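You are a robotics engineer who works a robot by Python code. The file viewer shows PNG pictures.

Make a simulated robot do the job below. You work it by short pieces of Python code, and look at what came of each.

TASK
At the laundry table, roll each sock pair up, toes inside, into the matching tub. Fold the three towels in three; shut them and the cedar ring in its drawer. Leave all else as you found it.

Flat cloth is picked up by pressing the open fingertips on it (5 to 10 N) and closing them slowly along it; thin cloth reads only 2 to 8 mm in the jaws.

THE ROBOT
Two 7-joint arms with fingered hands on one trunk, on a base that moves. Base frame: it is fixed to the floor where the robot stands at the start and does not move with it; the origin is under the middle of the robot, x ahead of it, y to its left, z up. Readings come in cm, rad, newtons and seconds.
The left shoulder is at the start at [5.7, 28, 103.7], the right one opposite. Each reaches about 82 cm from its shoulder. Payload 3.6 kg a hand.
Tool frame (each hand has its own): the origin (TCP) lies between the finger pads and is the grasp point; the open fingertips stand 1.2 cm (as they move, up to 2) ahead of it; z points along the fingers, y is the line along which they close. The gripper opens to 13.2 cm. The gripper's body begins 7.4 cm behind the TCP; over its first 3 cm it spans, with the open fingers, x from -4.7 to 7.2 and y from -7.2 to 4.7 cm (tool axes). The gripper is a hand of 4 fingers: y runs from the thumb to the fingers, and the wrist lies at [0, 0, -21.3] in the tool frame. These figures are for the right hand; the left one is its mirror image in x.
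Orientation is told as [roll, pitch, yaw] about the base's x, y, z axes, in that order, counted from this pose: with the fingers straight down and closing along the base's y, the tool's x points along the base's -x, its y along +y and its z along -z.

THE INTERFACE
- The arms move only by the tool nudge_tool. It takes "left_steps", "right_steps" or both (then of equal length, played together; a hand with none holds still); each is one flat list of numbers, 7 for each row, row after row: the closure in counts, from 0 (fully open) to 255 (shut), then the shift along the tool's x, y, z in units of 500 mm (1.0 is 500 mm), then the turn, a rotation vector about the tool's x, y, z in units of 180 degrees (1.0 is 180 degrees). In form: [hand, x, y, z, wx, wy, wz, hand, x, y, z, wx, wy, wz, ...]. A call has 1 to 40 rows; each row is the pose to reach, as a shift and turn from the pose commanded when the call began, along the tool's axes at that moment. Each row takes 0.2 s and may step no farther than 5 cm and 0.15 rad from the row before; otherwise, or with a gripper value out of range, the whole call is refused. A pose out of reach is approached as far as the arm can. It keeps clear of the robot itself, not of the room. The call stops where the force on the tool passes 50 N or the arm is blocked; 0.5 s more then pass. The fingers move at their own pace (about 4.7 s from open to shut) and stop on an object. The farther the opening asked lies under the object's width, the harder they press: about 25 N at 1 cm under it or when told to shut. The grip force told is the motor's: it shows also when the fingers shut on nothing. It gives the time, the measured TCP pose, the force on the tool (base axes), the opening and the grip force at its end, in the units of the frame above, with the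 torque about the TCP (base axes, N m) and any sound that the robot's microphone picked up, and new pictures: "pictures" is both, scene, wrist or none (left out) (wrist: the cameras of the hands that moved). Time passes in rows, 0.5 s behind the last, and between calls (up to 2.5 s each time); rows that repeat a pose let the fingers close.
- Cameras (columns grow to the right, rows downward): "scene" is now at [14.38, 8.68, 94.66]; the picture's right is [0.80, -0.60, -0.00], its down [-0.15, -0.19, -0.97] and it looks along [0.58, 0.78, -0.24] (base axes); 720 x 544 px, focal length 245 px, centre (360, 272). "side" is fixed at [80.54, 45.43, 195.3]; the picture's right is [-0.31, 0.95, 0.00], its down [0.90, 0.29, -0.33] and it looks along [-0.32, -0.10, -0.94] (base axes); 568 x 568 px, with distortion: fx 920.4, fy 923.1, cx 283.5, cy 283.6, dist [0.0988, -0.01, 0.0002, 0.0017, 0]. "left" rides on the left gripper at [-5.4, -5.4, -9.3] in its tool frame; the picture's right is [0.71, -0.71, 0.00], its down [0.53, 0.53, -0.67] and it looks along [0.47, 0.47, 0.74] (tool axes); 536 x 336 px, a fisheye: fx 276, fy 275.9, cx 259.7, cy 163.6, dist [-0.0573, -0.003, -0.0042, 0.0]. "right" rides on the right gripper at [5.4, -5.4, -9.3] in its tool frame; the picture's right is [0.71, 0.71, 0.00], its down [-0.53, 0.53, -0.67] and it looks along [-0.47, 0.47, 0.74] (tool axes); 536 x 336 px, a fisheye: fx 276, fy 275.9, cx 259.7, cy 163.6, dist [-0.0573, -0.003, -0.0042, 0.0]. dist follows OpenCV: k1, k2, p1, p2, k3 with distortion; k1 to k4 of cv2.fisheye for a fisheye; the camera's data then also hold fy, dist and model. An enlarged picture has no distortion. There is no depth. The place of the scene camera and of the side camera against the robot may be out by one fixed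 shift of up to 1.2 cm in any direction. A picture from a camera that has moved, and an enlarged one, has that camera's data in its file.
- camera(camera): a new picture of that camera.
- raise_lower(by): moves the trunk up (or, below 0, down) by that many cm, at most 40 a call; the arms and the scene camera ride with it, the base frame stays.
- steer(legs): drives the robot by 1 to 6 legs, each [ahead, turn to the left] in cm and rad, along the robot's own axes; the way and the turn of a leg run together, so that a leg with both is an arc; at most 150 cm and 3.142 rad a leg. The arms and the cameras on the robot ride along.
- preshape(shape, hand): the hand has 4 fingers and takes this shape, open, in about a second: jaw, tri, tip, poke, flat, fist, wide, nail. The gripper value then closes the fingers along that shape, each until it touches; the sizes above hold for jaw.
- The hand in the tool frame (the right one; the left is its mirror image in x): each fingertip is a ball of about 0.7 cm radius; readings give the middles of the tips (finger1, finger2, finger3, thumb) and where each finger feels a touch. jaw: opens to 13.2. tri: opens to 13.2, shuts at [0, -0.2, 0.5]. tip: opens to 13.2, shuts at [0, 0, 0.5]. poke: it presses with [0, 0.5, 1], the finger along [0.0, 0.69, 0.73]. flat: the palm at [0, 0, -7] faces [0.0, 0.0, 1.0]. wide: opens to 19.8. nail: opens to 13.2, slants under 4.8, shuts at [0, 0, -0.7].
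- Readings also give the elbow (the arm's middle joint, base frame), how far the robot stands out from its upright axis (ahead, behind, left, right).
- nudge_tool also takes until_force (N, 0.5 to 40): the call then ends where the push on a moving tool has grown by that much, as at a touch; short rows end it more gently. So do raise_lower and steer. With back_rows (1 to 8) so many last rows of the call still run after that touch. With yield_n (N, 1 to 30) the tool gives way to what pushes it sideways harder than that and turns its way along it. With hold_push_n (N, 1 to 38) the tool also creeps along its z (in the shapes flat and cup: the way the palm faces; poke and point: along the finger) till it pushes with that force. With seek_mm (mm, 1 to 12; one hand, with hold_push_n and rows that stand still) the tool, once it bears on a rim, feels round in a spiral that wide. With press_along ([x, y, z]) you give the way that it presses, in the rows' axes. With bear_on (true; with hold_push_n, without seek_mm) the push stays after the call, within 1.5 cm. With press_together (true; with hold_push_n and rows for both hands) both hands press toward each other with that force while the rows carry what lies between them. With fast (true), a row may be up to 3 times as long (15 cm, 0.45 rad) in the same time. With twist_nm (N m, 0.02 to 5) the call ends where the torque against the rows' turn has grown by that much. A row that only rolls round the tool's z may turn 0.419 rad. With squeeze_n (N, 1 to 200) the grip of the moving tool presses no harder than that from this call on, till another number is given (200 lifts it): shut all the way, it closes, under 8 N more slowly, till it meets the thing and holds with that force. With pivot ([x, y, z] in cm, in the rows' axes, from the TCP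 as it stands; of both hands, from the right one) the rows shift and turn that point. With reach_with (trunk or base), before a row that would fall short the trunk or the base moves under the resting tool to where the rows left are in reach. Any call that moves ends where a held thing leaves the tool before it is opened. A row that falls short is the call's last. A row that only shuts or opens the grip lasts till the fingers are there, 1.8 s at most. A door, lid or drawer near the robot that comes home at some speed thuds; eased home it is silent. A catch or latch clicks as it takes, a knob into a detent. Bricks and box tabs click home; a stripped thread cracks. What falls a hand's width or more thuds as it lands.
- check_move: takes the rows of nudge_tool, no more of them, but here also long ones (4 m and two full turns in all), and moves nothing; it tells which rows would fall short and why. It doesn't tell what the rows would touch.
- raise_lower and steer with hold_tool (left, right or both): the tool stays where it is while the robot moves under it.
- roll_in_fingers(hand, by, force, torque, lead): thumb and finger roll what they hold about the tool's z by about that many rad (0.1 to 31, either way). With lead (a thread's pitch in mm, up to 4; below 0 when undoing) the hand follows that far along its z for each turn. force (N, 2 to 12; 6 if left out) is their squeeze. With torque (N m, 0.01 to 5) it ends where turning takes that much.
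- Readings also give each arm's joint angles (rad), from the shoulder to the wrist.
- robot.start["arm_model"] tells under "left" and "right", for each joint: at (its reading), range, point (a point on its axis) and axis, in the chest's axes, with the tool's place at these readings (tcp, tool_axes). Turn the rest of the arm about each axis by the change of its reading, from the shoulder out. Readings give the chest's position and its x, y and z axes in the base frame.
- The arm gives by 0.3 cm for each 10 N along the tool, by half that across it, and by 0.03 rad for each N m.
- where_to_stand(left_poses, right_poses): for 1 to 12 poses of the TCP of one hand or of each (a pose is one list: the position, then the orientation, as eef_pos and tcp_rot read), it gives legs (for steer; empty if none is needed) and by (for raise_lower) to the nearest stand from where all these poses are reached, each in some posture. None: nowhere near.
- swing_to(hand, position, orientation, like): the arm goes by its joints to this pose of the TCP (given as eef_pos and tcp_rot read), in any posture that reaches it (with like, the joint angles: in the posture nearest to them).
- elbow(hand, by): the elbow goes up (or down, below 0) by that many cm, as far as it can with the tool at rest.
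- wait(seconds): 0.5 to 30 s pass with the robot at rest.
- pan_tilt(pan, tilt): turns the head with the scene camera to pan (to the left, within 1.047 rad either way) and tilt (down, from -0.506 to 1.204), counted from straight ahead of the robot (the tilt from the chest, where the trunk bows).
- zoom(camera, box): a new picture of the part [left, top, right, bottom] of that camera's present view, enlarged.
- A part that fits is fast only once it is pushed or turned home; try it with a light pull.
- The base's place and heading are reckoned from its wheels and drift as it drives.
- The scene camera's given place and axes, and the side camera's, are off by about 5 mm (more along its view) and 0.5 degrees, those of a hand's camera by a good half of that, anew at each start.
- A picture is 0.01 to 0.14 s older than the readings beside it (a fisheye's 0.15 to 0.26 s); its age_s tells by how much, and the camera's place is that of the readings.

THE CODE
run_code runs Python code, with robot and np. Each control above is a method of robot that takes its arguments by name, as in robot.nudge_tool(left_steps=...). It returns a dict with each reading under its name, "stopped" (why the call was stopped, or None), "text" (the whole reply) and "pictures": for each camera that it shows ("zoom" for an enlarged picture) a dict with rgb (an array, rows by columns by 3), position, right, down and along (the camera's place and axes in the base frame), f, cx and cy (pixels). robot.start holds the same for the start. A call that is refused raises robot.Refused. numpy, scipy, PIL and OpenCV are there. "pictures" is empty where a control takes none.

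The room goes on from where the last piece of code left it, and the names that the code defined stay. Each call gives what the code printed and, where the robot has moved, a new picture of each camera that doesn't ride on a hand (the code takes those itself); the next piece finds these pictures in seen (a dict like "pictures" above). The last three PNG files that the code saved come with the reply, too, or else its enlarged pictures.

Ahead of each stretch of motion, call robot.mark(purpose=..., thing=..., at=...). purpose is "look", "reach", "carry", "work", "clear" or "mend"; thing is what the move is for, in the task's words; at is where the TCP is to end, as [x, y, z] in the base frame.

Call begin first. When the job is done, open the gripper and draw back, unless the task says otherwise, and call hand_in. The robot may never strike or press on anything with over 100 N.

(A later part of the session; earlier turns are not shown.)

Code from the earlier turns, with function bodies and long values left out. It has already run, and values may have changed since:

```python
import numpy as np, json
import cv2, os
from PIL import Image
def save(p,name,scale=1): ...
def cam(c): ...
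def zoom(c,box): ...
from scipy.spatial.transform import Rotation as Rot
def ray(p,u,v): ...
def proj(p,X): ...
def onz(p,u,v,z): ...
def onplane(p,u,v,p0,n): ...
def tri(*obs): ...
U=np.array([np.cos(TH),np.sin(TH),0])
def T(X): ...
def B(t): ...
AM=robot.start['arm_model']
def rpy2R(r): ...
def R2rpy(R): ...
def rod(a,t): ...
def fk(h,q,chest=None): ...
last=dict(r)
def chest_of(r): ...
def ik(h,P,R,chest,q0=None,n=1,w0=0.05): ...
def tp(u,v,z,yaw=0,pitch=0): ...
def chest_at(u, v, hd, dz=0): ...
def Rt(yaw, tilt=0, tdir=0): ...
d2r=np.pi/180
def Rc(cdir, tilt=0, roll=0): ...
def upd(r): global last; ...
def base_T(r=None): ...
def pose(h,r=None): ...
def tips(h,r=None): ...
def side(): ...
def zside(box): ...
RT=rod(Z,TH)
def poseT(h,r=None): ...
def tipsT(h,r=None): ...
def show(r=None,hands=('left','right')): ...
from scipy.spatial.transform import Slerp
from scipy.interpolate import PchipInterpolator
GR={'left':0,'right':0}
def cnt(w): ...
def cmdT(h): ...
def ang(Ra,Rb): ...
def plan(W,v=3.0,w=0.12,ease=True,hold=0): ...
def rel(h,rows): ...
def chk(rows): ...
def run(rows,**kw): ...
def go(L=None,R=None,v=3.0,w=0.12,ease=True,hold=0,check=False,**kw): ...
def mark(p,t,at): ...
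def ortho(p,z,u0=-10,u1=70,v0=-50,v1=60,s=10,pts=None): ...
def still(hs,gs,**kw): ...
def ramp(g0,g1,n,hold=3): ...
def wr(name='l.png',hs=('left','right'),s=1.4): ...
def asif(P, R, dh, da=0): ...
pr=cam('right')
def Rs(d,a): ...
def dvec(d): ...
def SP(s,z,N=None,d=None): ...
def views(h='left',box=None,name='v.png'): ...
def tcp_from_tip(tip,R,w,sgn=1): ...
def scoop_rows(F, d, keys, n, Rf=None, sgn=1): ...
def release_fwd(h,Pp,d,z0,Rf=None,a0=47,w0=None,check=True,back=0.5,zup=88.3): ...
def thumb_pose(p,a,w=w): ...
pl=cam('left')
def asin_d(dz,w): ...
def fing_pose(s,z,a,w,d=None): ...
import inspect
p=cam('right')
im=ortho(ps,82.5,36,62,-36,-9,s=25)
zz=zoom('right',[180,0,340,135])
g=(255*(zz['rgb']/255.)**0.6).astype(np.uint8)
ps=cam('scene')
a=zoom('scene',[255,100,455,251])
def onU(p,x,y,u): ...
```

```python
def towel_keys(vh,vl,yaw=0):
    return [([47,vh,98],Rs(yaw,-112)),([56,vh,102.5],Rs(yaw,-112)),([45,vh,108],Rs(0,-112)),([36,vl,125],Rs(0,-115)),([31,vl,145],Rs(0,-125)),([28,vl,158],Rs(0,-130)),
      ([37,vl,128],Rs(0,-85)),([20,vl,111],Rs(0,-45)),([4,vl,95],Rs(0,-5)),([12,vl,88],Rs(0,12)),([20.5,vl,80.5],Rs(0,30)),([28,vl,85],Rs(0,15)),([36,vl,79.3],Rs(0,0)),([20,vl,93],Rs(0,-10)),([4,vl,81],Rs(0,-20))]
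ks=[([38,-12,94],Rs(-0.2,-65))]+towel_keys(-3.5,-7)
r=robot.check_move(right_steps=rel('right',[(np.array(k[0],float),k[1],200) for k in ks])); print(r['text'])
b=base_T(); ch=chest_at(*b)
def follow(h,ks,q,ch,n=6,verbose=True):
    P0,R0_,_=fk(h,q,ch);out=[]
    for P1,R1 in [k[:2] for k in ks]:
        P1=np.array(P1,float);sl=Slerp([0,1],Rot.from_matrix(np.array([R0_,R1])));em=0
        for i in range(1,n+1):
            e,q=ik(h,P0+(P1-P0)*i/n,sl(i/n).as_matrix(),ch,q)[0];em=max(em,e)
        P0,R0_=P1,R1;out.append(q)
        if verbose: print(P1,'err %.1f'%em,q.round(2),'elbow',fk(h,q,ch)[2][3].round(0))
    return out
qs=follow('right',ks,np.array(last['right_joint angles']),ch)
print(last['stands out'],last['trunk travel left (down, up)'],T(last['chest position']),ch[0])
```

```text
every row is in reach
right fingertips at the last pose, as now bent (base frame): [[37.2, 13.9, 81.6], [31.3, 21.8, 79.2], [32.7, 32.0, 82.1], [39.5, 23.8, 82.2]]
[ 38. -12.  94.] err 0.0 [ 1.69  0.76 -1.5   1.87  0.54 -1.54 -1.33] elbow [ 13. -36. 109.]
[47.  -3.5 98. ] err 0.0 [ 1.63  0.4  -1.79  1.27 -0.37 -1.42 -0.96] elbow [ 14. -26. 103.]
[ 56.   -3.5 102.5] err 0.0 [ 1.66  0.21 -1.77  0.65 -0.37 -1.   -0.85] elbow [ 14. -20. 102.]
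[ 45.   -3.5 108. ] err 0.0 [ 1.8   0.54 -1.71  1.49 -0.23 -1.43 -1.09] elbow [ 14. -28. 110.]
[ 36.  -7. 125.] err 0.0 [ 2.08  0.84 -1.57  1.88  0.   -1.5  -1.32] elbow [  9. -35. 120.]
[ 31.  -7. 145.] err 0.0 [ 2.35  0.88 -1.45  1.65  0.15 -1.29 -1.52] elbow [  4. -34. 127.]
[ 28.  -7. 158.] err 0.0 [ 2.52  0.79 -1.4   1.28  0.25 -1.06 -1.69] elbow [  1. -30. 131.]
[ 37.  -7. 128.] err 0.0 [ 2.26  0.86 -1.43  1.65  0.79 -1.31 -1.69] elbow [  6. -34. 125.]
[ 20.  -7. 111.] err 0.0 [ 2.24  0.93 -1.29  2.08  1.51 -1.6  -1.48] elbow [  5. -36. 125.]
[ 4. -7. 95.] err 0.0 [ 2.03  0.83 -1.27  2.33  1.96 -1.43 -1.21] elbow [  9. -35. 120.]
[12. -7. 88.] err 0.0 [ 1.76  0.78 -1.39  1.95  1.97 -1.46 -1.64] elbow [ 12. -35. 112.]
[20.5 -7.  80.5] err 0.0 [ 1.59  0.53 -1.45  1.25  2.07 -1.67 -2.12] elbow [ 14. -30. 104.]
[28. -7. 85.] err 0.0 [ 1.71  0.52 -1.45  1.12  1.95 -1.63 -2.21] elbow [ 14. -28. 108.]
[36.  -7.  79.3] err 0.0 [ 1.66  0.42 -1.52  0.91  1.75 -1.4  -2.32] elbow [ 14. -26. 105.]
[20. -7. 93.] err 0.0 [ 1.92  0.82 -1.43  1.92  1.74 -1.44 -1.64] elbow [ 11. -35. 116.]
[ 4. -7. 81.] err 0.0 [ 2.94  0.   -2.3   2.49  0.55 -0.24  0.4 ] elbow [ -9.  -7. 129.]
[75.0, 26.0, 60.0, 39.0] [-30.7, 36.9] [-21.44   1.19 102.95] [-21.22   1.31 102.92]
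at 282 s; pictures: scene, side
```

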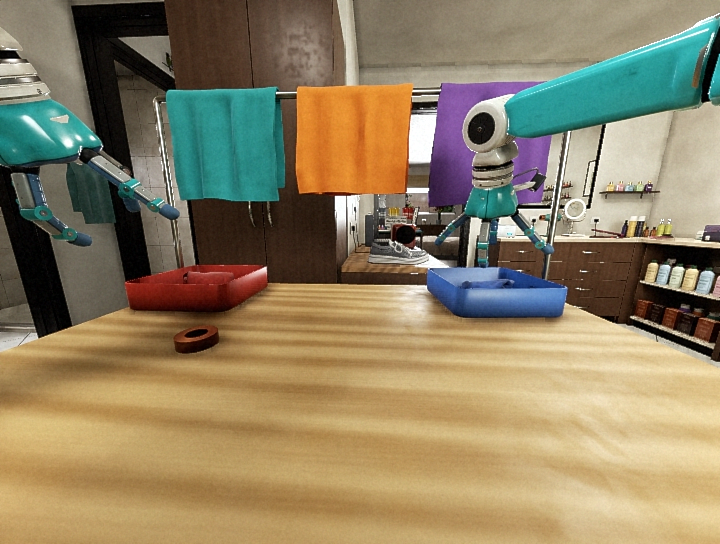

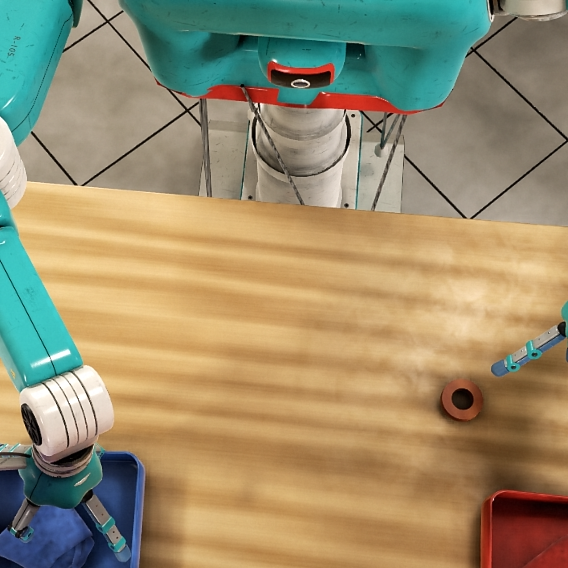

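```python
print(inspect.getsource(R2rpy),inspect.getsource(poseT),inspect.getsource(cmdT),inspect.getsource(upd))
q0=np.array(last['left_joint angles'])
Ppre=np.array([46,18.8,98.5]);Rpre=Rs(0,-112)
for like in ([1.63,0.4,-1.79,1.27,-0.37,-1.42,-0.96],[1.7,0.8,-1.79,1.5,-0.6,-1.42,-0.5]):
    e,q1=ik('left',Ppre,Rpre,ch,np.array(like))[0];print(e,q1.round(2))
for s_ in np.linspace(0,1,9):
    P_,R_,pts=fk('left',q0+(q1-q0)*s_,ch);print(P_.round(0),R_[:,2].round(2),R_[:,1].round(2),'wrist',pts[5].round(0),'elbow',pts[3].round(0))
qs=follow('left',towel_keys(18.5,14),q1,ch)
```

```text
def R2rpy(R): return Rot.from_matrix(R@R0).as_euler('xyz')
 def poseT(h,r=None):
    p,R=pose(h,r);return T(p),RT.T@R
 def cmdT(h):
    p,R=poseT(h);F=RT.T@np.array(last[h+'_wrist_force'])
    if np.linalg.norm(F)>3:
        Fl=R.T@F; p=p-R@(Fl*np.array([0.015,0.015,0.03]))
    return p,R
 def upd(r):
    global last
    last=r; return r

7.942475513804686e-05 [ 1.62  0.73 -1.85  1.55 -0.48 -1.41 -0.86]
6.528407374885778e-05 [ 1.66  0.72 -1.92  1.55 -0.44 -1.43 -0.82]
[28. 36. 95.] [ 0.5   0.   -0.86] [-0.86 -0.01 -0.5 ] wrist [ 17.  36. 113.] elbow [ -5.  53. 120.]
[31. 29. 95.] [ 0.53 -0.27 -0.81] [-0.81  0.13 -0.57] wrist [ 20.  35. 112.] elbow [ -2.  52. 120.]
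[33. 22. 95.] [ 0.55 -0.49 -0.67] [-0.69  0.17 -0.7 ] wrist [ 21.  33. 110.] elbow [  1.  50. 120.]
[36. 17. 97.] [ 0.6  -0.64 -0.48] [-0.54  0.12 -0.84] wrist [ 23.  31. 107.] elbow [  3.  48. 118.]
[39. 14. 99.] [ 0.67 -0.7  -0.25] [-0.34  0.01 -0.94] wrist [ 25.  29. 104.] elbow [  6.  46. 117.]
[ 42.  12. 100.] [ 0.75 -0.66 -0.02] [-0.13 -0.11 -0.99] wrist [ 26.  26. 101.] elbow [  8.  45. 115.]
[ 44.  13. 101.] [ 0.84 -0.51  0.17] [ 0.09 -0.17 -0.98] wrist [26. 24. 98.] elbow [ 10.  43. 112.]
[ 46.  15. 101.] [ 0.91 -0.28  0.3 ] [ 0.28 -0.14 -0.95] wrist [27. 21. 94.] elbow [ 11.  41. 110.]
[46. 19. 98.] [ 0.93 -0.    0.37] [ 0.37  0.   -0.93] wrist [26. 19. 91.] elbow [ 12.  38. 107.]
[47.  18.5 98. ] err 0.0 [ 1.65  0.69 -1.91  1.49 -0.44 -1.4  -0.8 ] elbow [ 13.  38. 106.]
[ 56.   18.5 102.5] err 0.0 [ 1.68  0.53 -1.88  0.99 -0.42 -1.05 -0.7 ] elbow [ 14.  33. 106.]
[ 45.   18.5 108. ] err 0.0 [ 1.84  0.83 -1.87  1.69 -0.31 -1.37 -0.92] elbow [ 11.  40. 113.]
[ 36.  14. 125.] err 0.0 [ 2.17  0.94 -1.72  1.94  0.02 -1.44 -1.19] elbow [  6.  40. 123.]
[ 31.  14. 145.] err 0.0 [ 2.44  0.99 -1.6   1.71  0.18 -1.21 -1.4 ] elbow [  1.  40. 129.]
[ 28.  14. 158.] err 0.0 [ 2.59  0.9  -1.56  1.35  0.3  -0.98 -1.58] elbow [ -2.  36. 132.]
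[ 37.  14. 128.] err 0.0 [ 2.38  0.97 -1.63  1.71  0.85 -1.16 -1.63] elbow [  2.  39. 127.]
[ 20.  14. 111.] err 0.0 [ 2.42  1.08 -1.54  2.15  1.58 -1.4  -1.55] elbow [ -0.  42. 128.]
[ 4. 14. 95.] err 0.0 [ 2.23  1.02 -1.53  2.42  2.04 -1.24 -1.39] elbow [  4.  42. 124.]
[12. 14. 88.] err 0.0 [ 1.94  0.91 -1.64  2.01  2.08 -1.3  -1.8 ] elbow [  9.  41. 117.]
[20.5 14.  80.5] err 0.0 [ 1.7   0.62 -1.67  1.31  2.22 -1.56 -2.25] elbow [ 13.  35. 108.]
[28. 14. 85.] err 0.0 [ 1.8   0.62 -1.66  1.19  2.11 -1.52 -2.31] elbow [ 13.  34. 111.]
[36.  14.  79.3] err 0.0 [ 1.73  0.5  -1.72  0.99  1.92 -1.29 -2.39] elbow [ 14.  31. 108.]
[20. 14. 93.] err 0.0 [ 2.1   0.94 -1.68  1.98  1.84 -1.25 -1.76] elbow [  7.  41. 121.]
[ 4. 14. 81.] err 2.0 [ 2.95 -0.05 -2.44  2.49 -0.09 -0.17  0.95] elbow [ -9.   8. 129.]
at 282 s; pictures: none, as the robot has not moved
```

```python
mark("reach","orange towel",Ppre)
r=upd(robot.swing_to(hand='left',position=[float(x) for x in B(Ppre)],orientation=[float(x) for x in R2rpy(RT@Rpre)],like=[float(x) for x in q1]))
show()
mark("reach","orange towel",[46,-4.2,98.5])
r=go(R=[([39,-13,94],Rs(-0.2,-62),cnt(6)),([46,-4.2,98.5],Rs(0,-112),cnt(4.5))],v=4,w=0.14)
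show()
pl=cam('left');pr=cam('right');save(pl,'l.png',2);save(pr,'r.png',2)
```

```text
Traceback (most recent call last):
  File "code96", line 2, in <module>
    r=upd(robot.swing_to(hand='left',position=[float(x) for x in B(Ppre)],orientation=[float(x) for x in R2rpy(RT@Rpre)],like=[float(x) for x in q1]))
          ~~~~~~~~~~~~~~^^^^^^^^^^^^^^^^^^^^^^^^^^^^^^^^^^^^^^^^^^^^^^^^^^^^^^^^^^^^^^^^^^^^^^^^^^^^^^^^^^^^^^^^^^^^^^^^^^^^^^^^^^^^^^^^^^^^^^^^^^^^^
Refused: it found no way there; nothing moved
at 282 s; pictures: scene, side
```

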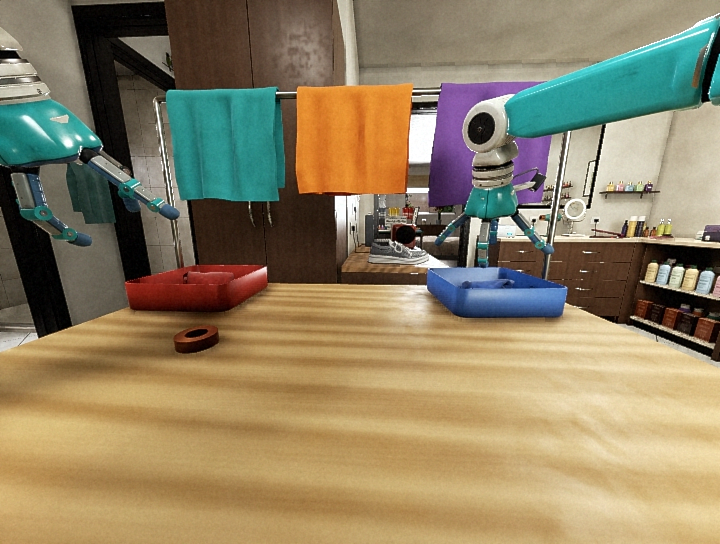

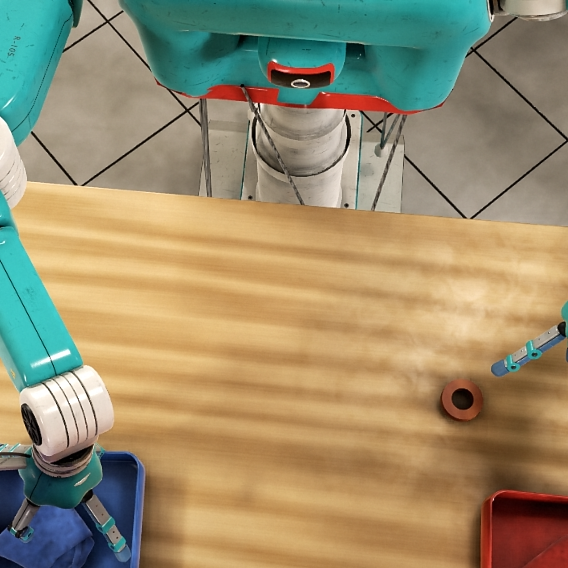

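```python
print(R2rpy(RT@poseT('left')[1]),last['left_tcp_rot'],R2rpy(RT@Rpre),B(Ppre))
print(np.abs(rpy2R(R2rpy(RT@Rpre))-RT@Rpre).max())
print(robot.where_to_stand(left_poses=[[float(x) for x in np.r_[B(Ppre),R2rpy(RT@Rpre)]]])['text'])
```

```text
[-0.53  0.    1.8 ] [-0.529, 0.004, 1.803] [-1.95  0.    1.8 ] [70.36 57.6  98.5 ]
8.881784197001252e-16
legs: []
by: 0.0
at 282 s; pictures: scene, side
```

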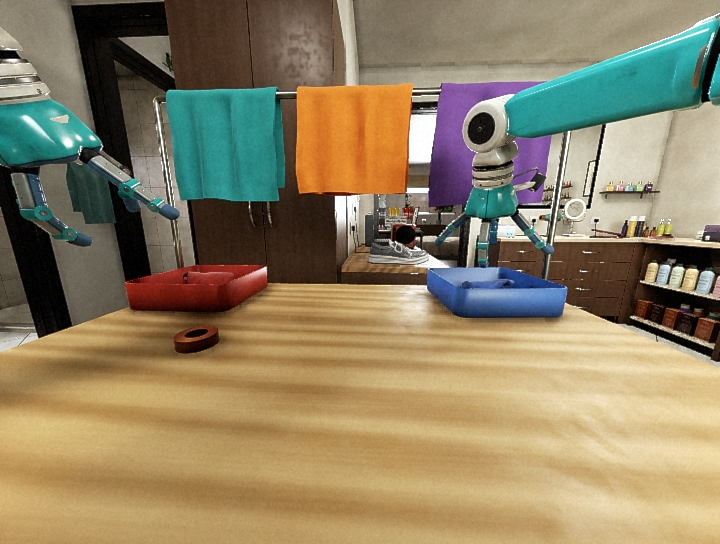

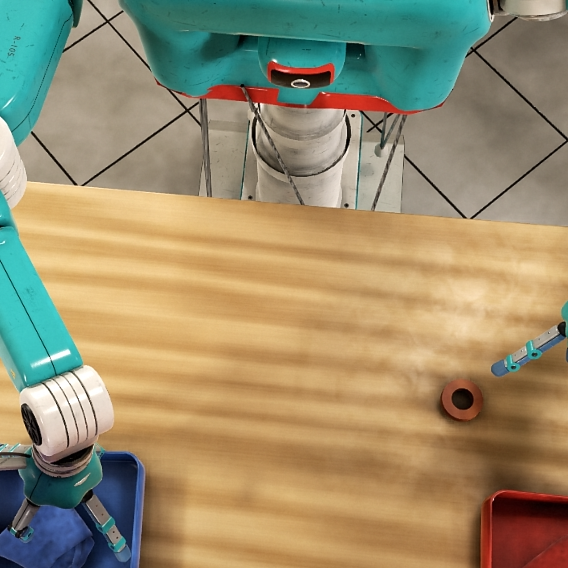

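```python
def jrows(h,q0,q1,n,g0,g1,Pend=None,Rend=None):
    ch=chest_at(*base_T());p0,r0=cmdT(h);f0=fk(h,q0,ch);f1=fk(h,q1,ch);rows=[]
    if Pend is None: Pend,Rend=f1[0],f1[1]
    w0=Rot.from_matrix(r0@f0[1].T).as_rotvec();w1=Rot.from_matrix(Rend@f1[1].T).as_rotvec()
    wts=np.ones(n);wts[0]=wts[-1]=0.5
    for s_ in np.cumsum(wts)/wts.sum():
        P_,R_,_=fk(h,q0+(q1-q0)*s_,ch)
        rows.append((P_+(p0-f0[0])*(1-s_)+(Pend-f1[0])*s_,Rot.from_rotvec(w0*(1-s_)+w1*s_).as_matrix()@R_,g0+(g1-g0)*s_))
    return rows
def steps(h,rows):
    p,R=cmdT(h);m=[0,0]
    for P_,R_,g in rows:
        m=[max(m[0],np.linalg.norm(P_-p)),max(m[1],ang(R,R_))];p,R=P_,R_
    return np.round(m,3)
rl=jrows('left',q0,q1,22,GR['left'],cnt(4.5),Ppre,Rpre);print(steps('left',rl))
print(robot.check_move(left_steps=rel('left',rl))['text'])
print(robot.check_move(left_steps=rel('left',rl+[(np.array(k[0],float),k[1],200) for k in towel_keys(18.5,14)[:11]]))['text'])
```

```text
[2.99 0.13]
every row is in reach
left fingertips at the last pose, as now bent (base frame): [[67.2, 66.6, 98.1], [72.2, 57.9, 94.9], [71.9, 48.6, 98.3], [69.3, 57.3, 102.3]]
every row is in reach
left fingertips at the last pose, as now bent (base frame): [[44.8, 56.6, 81.3], [42.8, 46.4, 82.0], [48.6, 38.4, 80.8], [49.6, 47.9, 78.0]]
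at 282 s; pictures: scene, side
```

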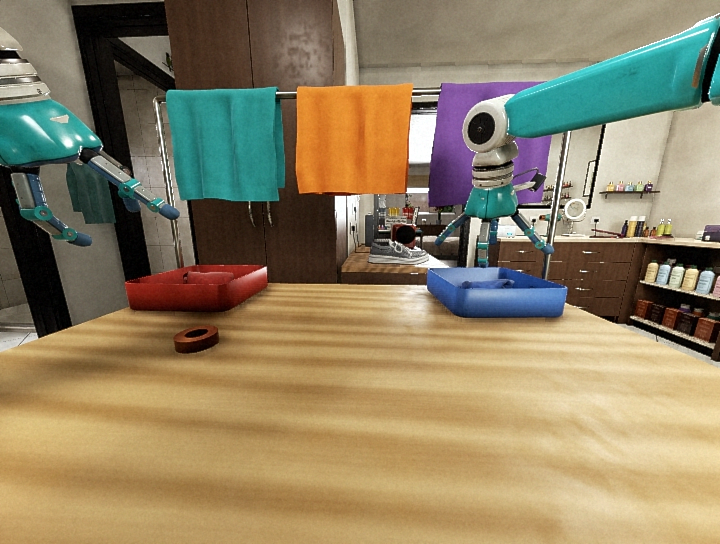

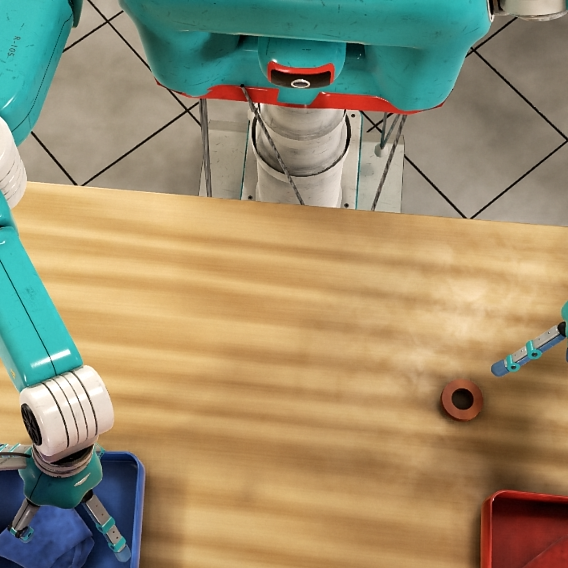

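```python
def resample(h,keys,ts,n):
    p,R=cmdT(h);Ps=np.array([p]+[k[0] for k in keys],float);Rs_=np.array([R]+[k[1] for k in keys]);gs=[GR[h]]+[k[2] for k in keys];tt=np.r_[0,ts]
    wts=np.ones(n);wts[0]=wts[-1]=0.5;s=np.minimum(np.cumsum(wts)/wts.sum()*tt[-1],tt[-1])
    return list(zip(PchipInterpolator(tt,Ps)(s),Slerp(tt,Rot.from_matrix(Rs_))(s).as_matrix(),np.interp(s,tt,gs)))
rr=resample('right',[([40,-17,94],Rs(-0.25,-62),cnt(6)),([43.5,-11.5,97],Rs(-0.08,-95),cnt(5)),([46,-4.2,98.5],Rs(0,-112),cnt(4.5))],[0.45,0.78,1],22)
print(steps('right',rr)); t_=chk({'left':rl,'right':rr}); print(t_)
if t_.startswith('every'):
    mark("reach","orange towel",Ppre)
    r=run({'left':rl,'right':rr}); show()
    pl=cam('left');pr=cam('right');save(pl,'l.png',2);save(pr,'r.png',2)
```

```text
[1.92 0.09]
every row is in reach
left fingertips at the last pose, as now bent (base frame): [[67.2, 66.6, 98.1], [72.2, 57.9, 94.9], [71.9, 48.6, 98.3], [69.3, 57.3, 102.3]]
right fingertips at the last pose, as now bent (base frame): [[77.2, 26.2, 98.4], [77.6, 35.7, 94.6], [72.4, 44.3, 98.2], [74.3, 34.9, 102.9]]
t 286.8 stopped: None
  left T [45.86 18.7  98.4 ] z [ 0.93 -0.    0.37] y [ 0.37  0.   -0.93] F [-1.1  1.9 -5.8] open 4.45 ff 0.0 q [ 1.79  0.66 -2.13  1.55 -0.32 -1.48 -0.67]
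  right T [45.96 -4.18 98.52] z [0.93 0.01 0.37] y [ 0.37  0.   -0.93] F [-0.5 -0.4 -1. ] open 4.5 ff 0.1 q [ 1.59  0.45 -1.71  1.35 -0.43 -1.42 -1.02]
   > left joints allow a turn about the tool's z of: [2.618, -5.585]
   > right joints allow a turn about the tool's z of: [4.712, -2.443]
at 287 s; pictures: scene, side, l.png, r.png
```

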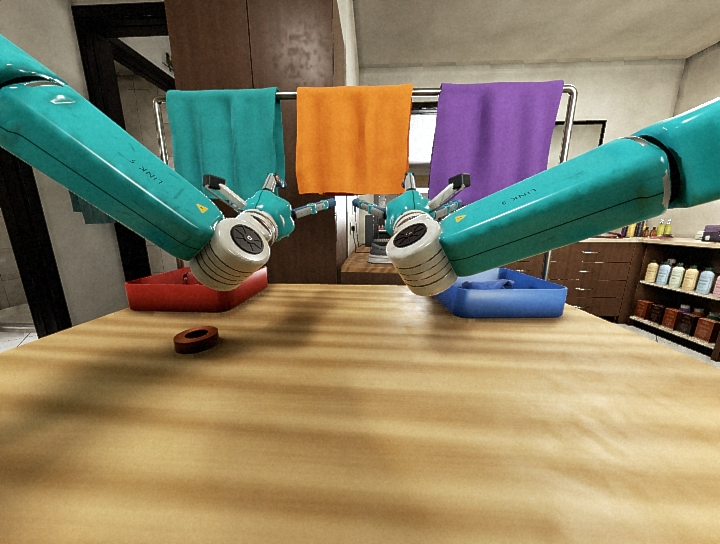

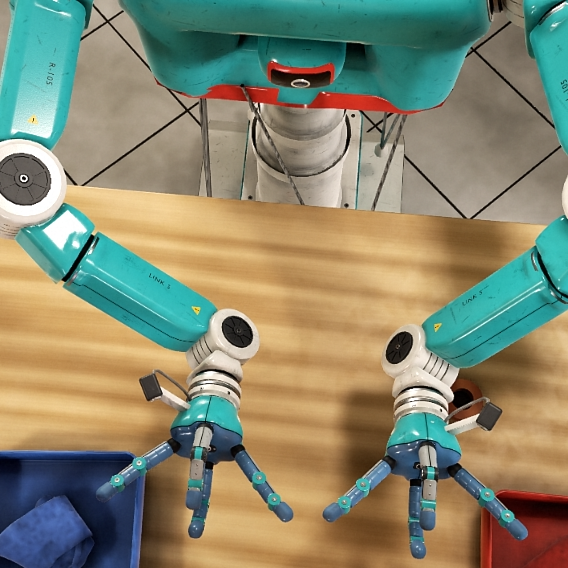

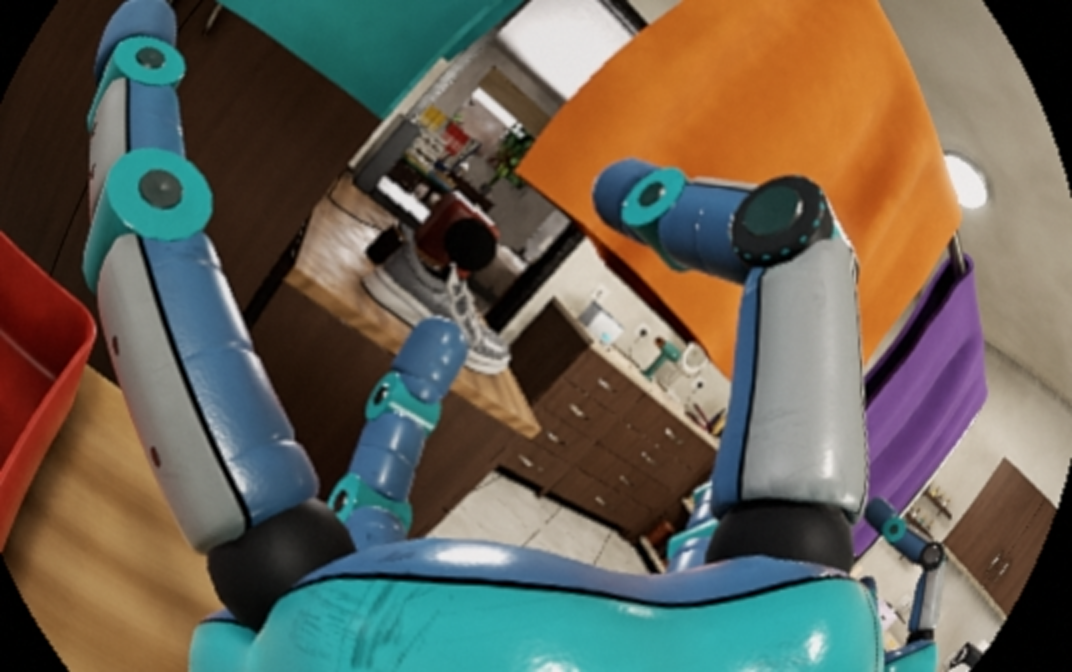

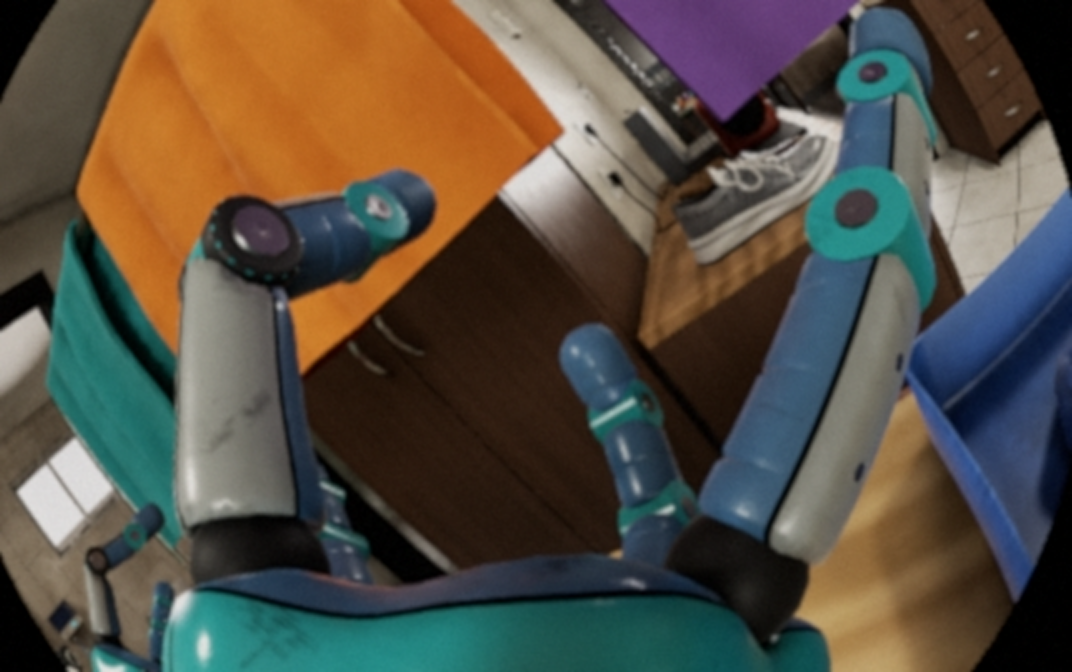

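```python
zl=zoom('left',[230,40,350,160]);zr=zoom('right',[200,10,320,130]);zs_=zoom('scene',[262,160,442,226])
save(zl,'l.png',1.5);save(zr,'r.png',1.5);save(zs_,'a.png',1.5)
print(zs_['rgb'].shape)
for h in ('left','right'): print(h,tipsT(h).round(1).tolist(),(proj(zs_,np.array(tips(h)))*1.5).round(0).tolist())
```

```text
(544, 720, 3)
left [[45.0, 28.4, 98.1], [47.5, 18.8, 95.9], [45.2, 9.2, 98.1], [45.3, 18.7, 101.3]] [[-114.0, 494.0], [194.0, 560.0], [452.0, 492.0], [167.0, 393.0]]
right [[45.2, -13.7, 98.2], [47.5, -4.2, 96.0], [45.4, 5.0, 98.2], [45.4, -4.2, 101.4]] [[1159.0, 484.0], [850.0, 555.0], [578.0, 487.0], [864.0, 383.0]]
at 287 s; pictures: l.png, r.png, a.png
```

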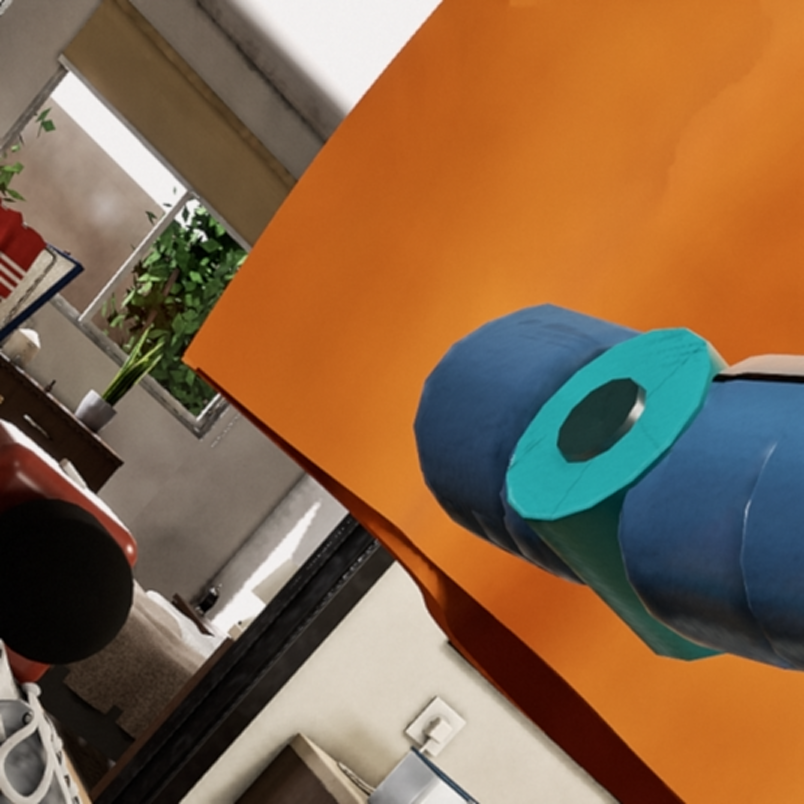

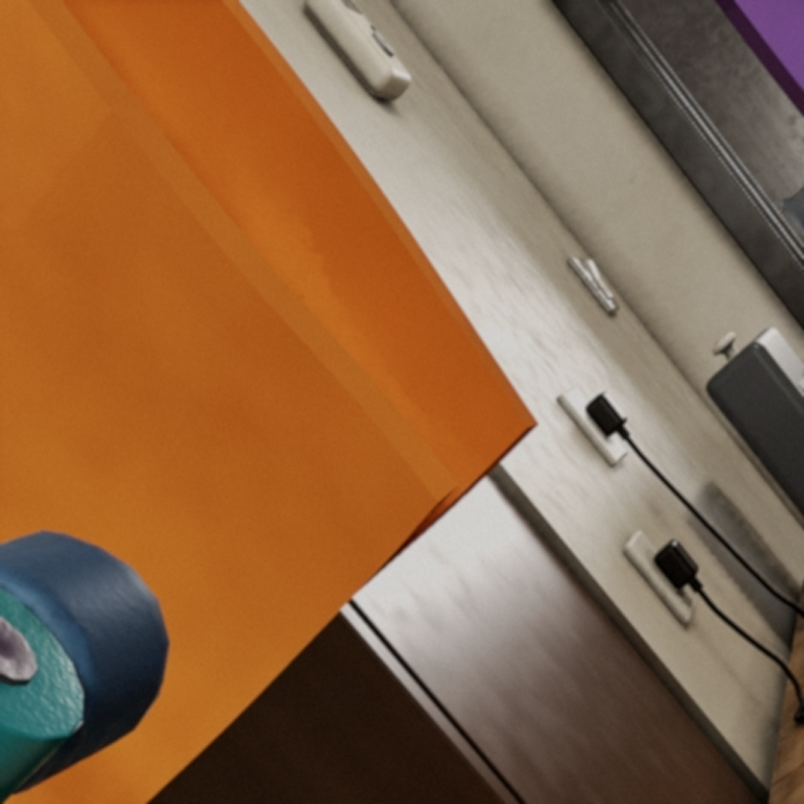

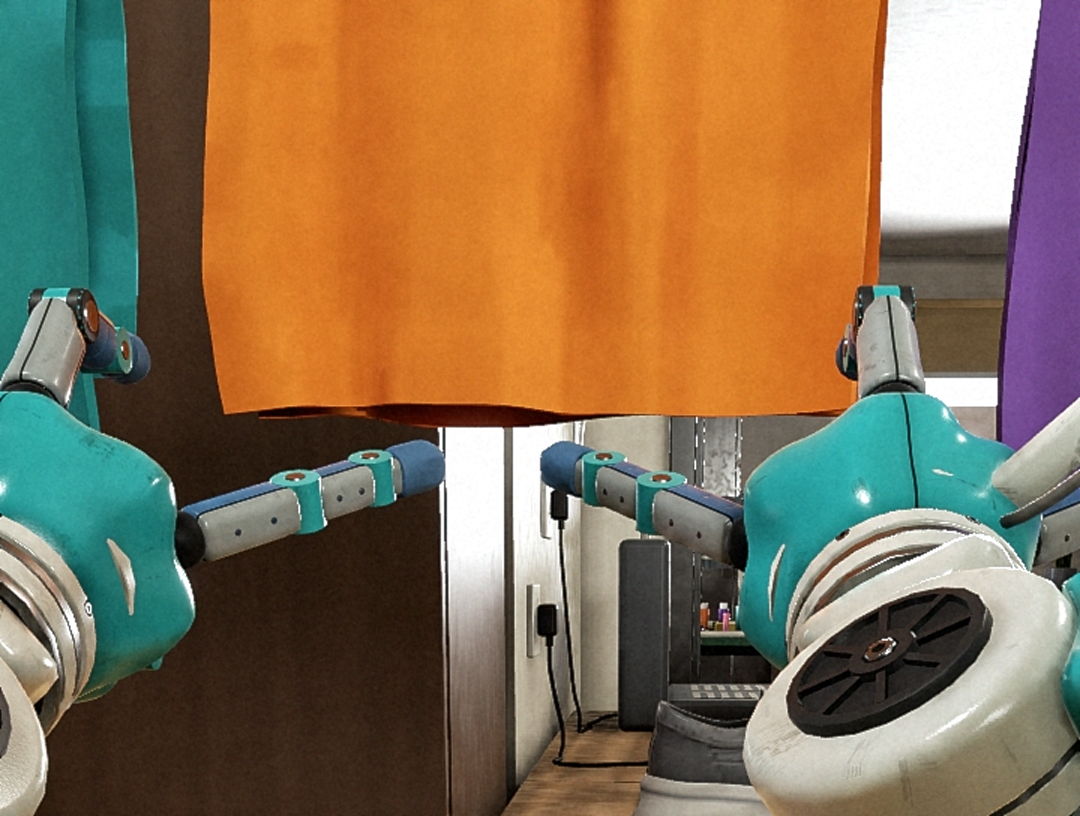

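```python
k=1.5
oL=np.array([29,29]);oR=np.array([14,23])
def tt_(*o):
    X,res=tri(*o);return T(X).round(1),res
print('front left ',tt_((zl,184/k,359/k),(zs_,(224+oL[0])/k,(414+oL[1])/k)))
print('rear left ',tt_((zl,196/k,370/k),(zs_,(259+oL[0])/k,(418+oL[1])/k)))
c=proj(zs_,onplane(a,537,335,B([55,0,0]),U))[0]*k; c2=proj(zs_,onplane(a,545,339,B([55,0,0]),U))[0]*k;print(c,c2)
print('front right',tt_((zr,440/k,503/k),(zs_,(c[0]+oR[0])/k,(c[1]+oR[1])/k)))
print('rear right',tt_((zr,532/k,424/k),(zs_,(c2[0]+oR[0])/k,(c2[1]+oR[1])/k)))
# top corners
ps=cam('scene')
print('top right',tt_((pl,961/2,222/2),(ps,412+2.3,83.5+3.8)))
print('top left',tt_((pr,78/2,192/2),(ps,297+4.5,86.5+4.5)))
print('purple left',tt_((pr,724/2,121/2),(a,624+9,385+15)))
print('teal right',tt_((pl,384/2,120/2),(a,86+19,362+19)))
print(T(pl['position']),T(pr['position']))
zl2=zoom('left',[255,80,385,210]);zr2=zoom('right',[140,70,270,200]);save(zl2,'l.png',1.5);save(zr2,'r.png',1.5)
```

```text
front left  (array([ 53.8,  18.2, 100.6]), array([0.18, 0.18]))
rear left  (array([ 55.8,  17.4, 100.7]), array([0.22, 0.22]))
[852.46 410.34] [865.79 417.01]
front right (array([ 51.3,  -5.1, 100.7]), array([0.28, 0.28]))
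rear right (array([ 53.6,  -5.8, 100.7]), array([0.33, 0.33]))
top right (array([ 53.4,  -6.4, 121.7]), array([0.82, 0.82]))
top left (array([ 52.9,  17.7, 121.8]), array([0.46, 0.46]))
purple left (array([ 52.7, -10.5,  97.8]), array([0.47, 0.47]))
teal right (array([53.7, 23. , 99.1]), array([0.28, 0.28]))
[35.28 24.17 99.93] [ 35.38  -9.65 100.07]
at 287 s; pictures: l.png, r.png
```

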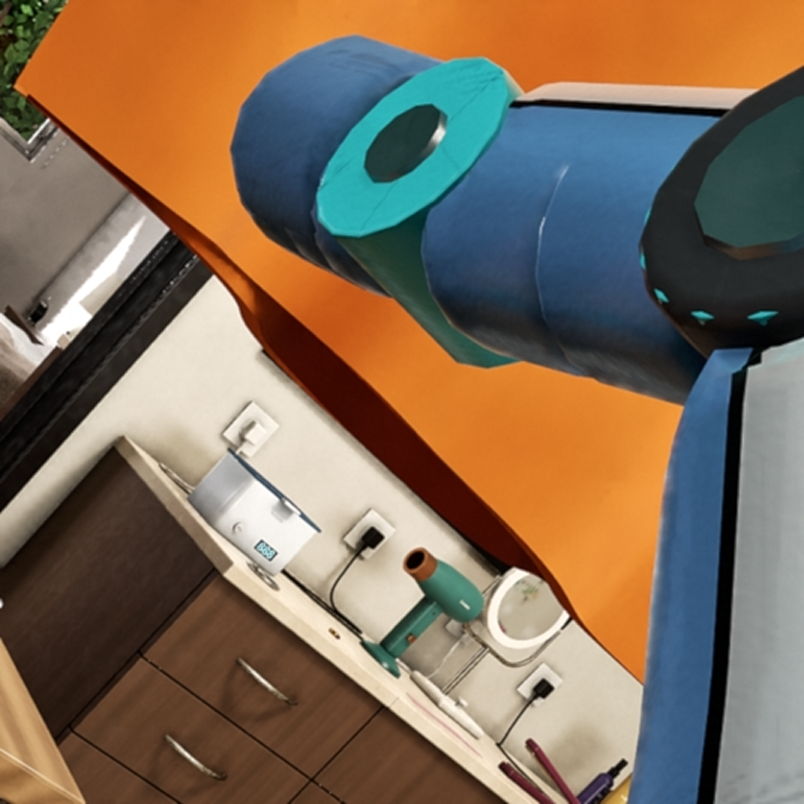

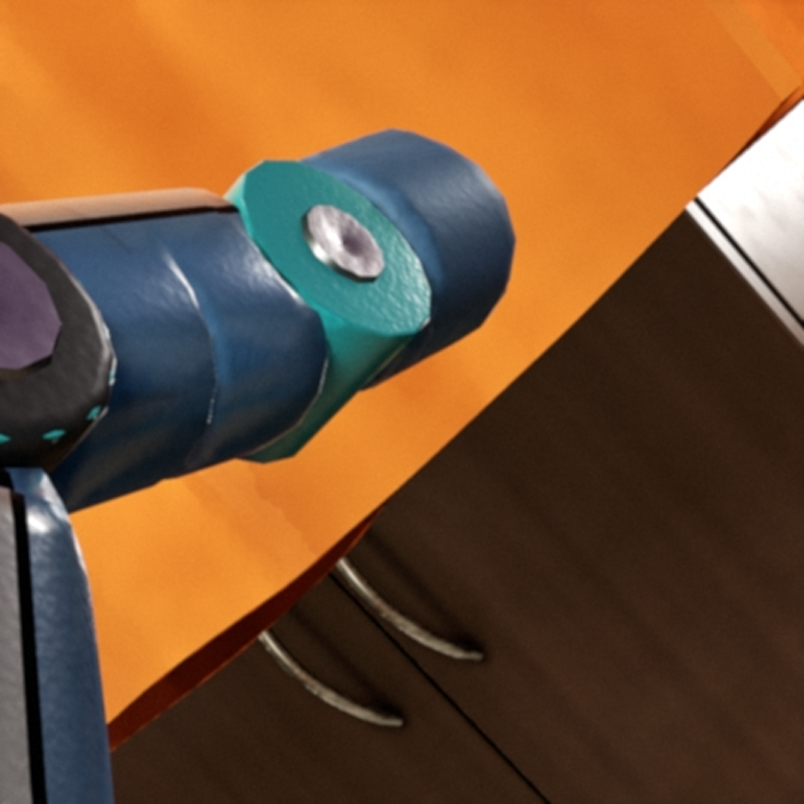

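```python
def Rh(a,roll=0,yaw=0):
    R=Rs(yaw,a);return rod(R[:,2],roll*d2r)@R
for sp in (20.5,19.5,18.5):
  for rl_ in (0,7,12):
    for st_ in (0,2.2):
      R_=Rh(-115,rl_)
      t_=chk({'left':[(np.array([52+st_,6.5+sp/2,101]),R_,cnt(4.5))],'right':[(np.array([52,6.5-sp/2,101]),R_,cnt(4.5))]})
      print(sp,rl_,st_,t_.split('\n')[0][:200])
print(Rh(-115,7).round(2))
```

```text
20.5 0 0 every row is in reach
20.5 0 2.2 every row is in reach
20.5 7 0 every row is in reach
20.5 7 2.2 every row is in reach
20.5 12 0 every row is in reach
20.5 12 2.2 every row is in reach
19.5 0 0 every row is in reach
19.5 0 2.2 every row is in reach
19.5 7 0 every row is in reach
19.5 7 2.2 every row is in reach
19.5 12 0 every row is in reach
19.5 12 2.2 every row is in reach
18.5 0 0 every row is in reach
18.5 0 2.2 every row is in reach
18.5 7 0 every row is in reach
18.5 7 2.2 every row is in reach
18.5 12 0 every row is in reach
18.5 12 2.2 every row is in reach
[[ 0.05  0.42  0.91]
 [-0.99  0.12 -0.  ]
 [-0.11 -0.9   0.42]]
at 287 s; pictures: scene, side
```

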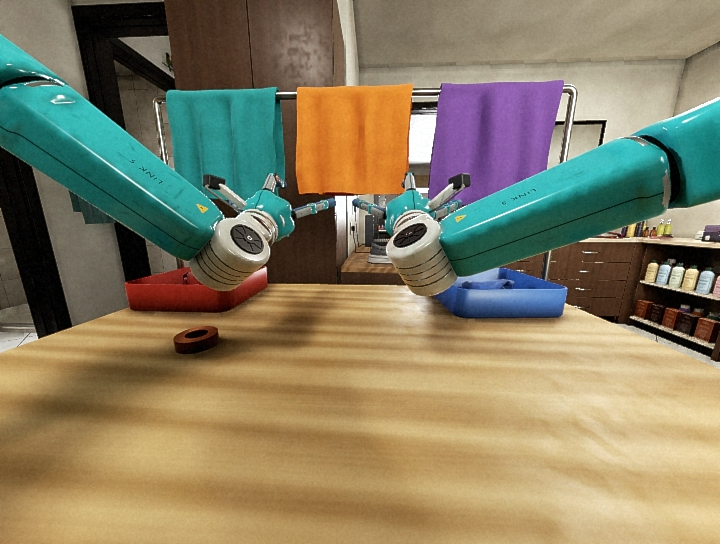

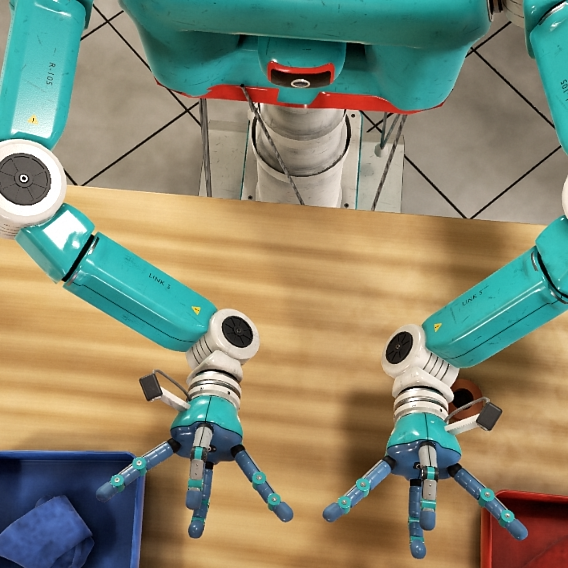

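```python
Rg=Rh(-118,8)
FL=np.array([54.3,16.2,98.7]);FR=np.array([52.0,-3.2,98.7])
PL=tcp_from_tip(FL,Rg,4.5);PR=tcp_from_tip(FR,Rg,4.5);print(PL,PR)
mark("reach","orange towel",PL)
r=go(L=[(PL,Rg)],R=[(PR,Rg)],v=2.0);show()
for h in ('left','right'): print(h,tipsT(h).round(1).tolist())
zl3=zoom('left',[190,70,350,230]);zr3=zoom('right',[190,70,350,230]);zs3=zoom('scene',[282,170,422,226])
save(zl3,'l.png',1.5);save(zr3,'r.png',1.5);save(zs3,'a.png',1.5)
```

```text
[ 52.54  15.8  100.98] [ 50.24  -3.6  100.98]
t 288.2 stopped: None
  left T [ 52.47  15.84 100.93] z [0.88 0.   0.47] y [ 0.46  0.14 -0.88] F [-1.32  2.26 -5.6 ] open 4.58 ff 0.1 q [ 1.75  0.45 -2.13  1.07 -0.31 -1.31 -0.71]
  right T [ 50.21  -3.62 101.01] z [ 0.88 -0.    0.47] y [ 0.46  0.13 -0.88] F [-0.48 -0.3  -1.1 ] open 4.5 ff 0.0 q [ 1.58  0.33 -1.67  1.02 -0.54 -1.28 -0.8 ]
   > left joints allow a turn about the tool's z of: [2.443, -4.189]
   > right joints allow a turn about the tool's z of: [4.189, -2.618]
left [[51.0, 25.4, 101.6], [54.3, 16.3, 98.7], [52.5, 6.4, 99.5], [51.7, 15.4, 103.7]]
right [[49.9, -13.1, 99.4], [52.0, -3.3, 98.7], [49.3, 5.3, 101.9], [49.4, -4.0, 103.8]]
at 288 s; pictures: scene, side, l.png, r.png, a.png
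```

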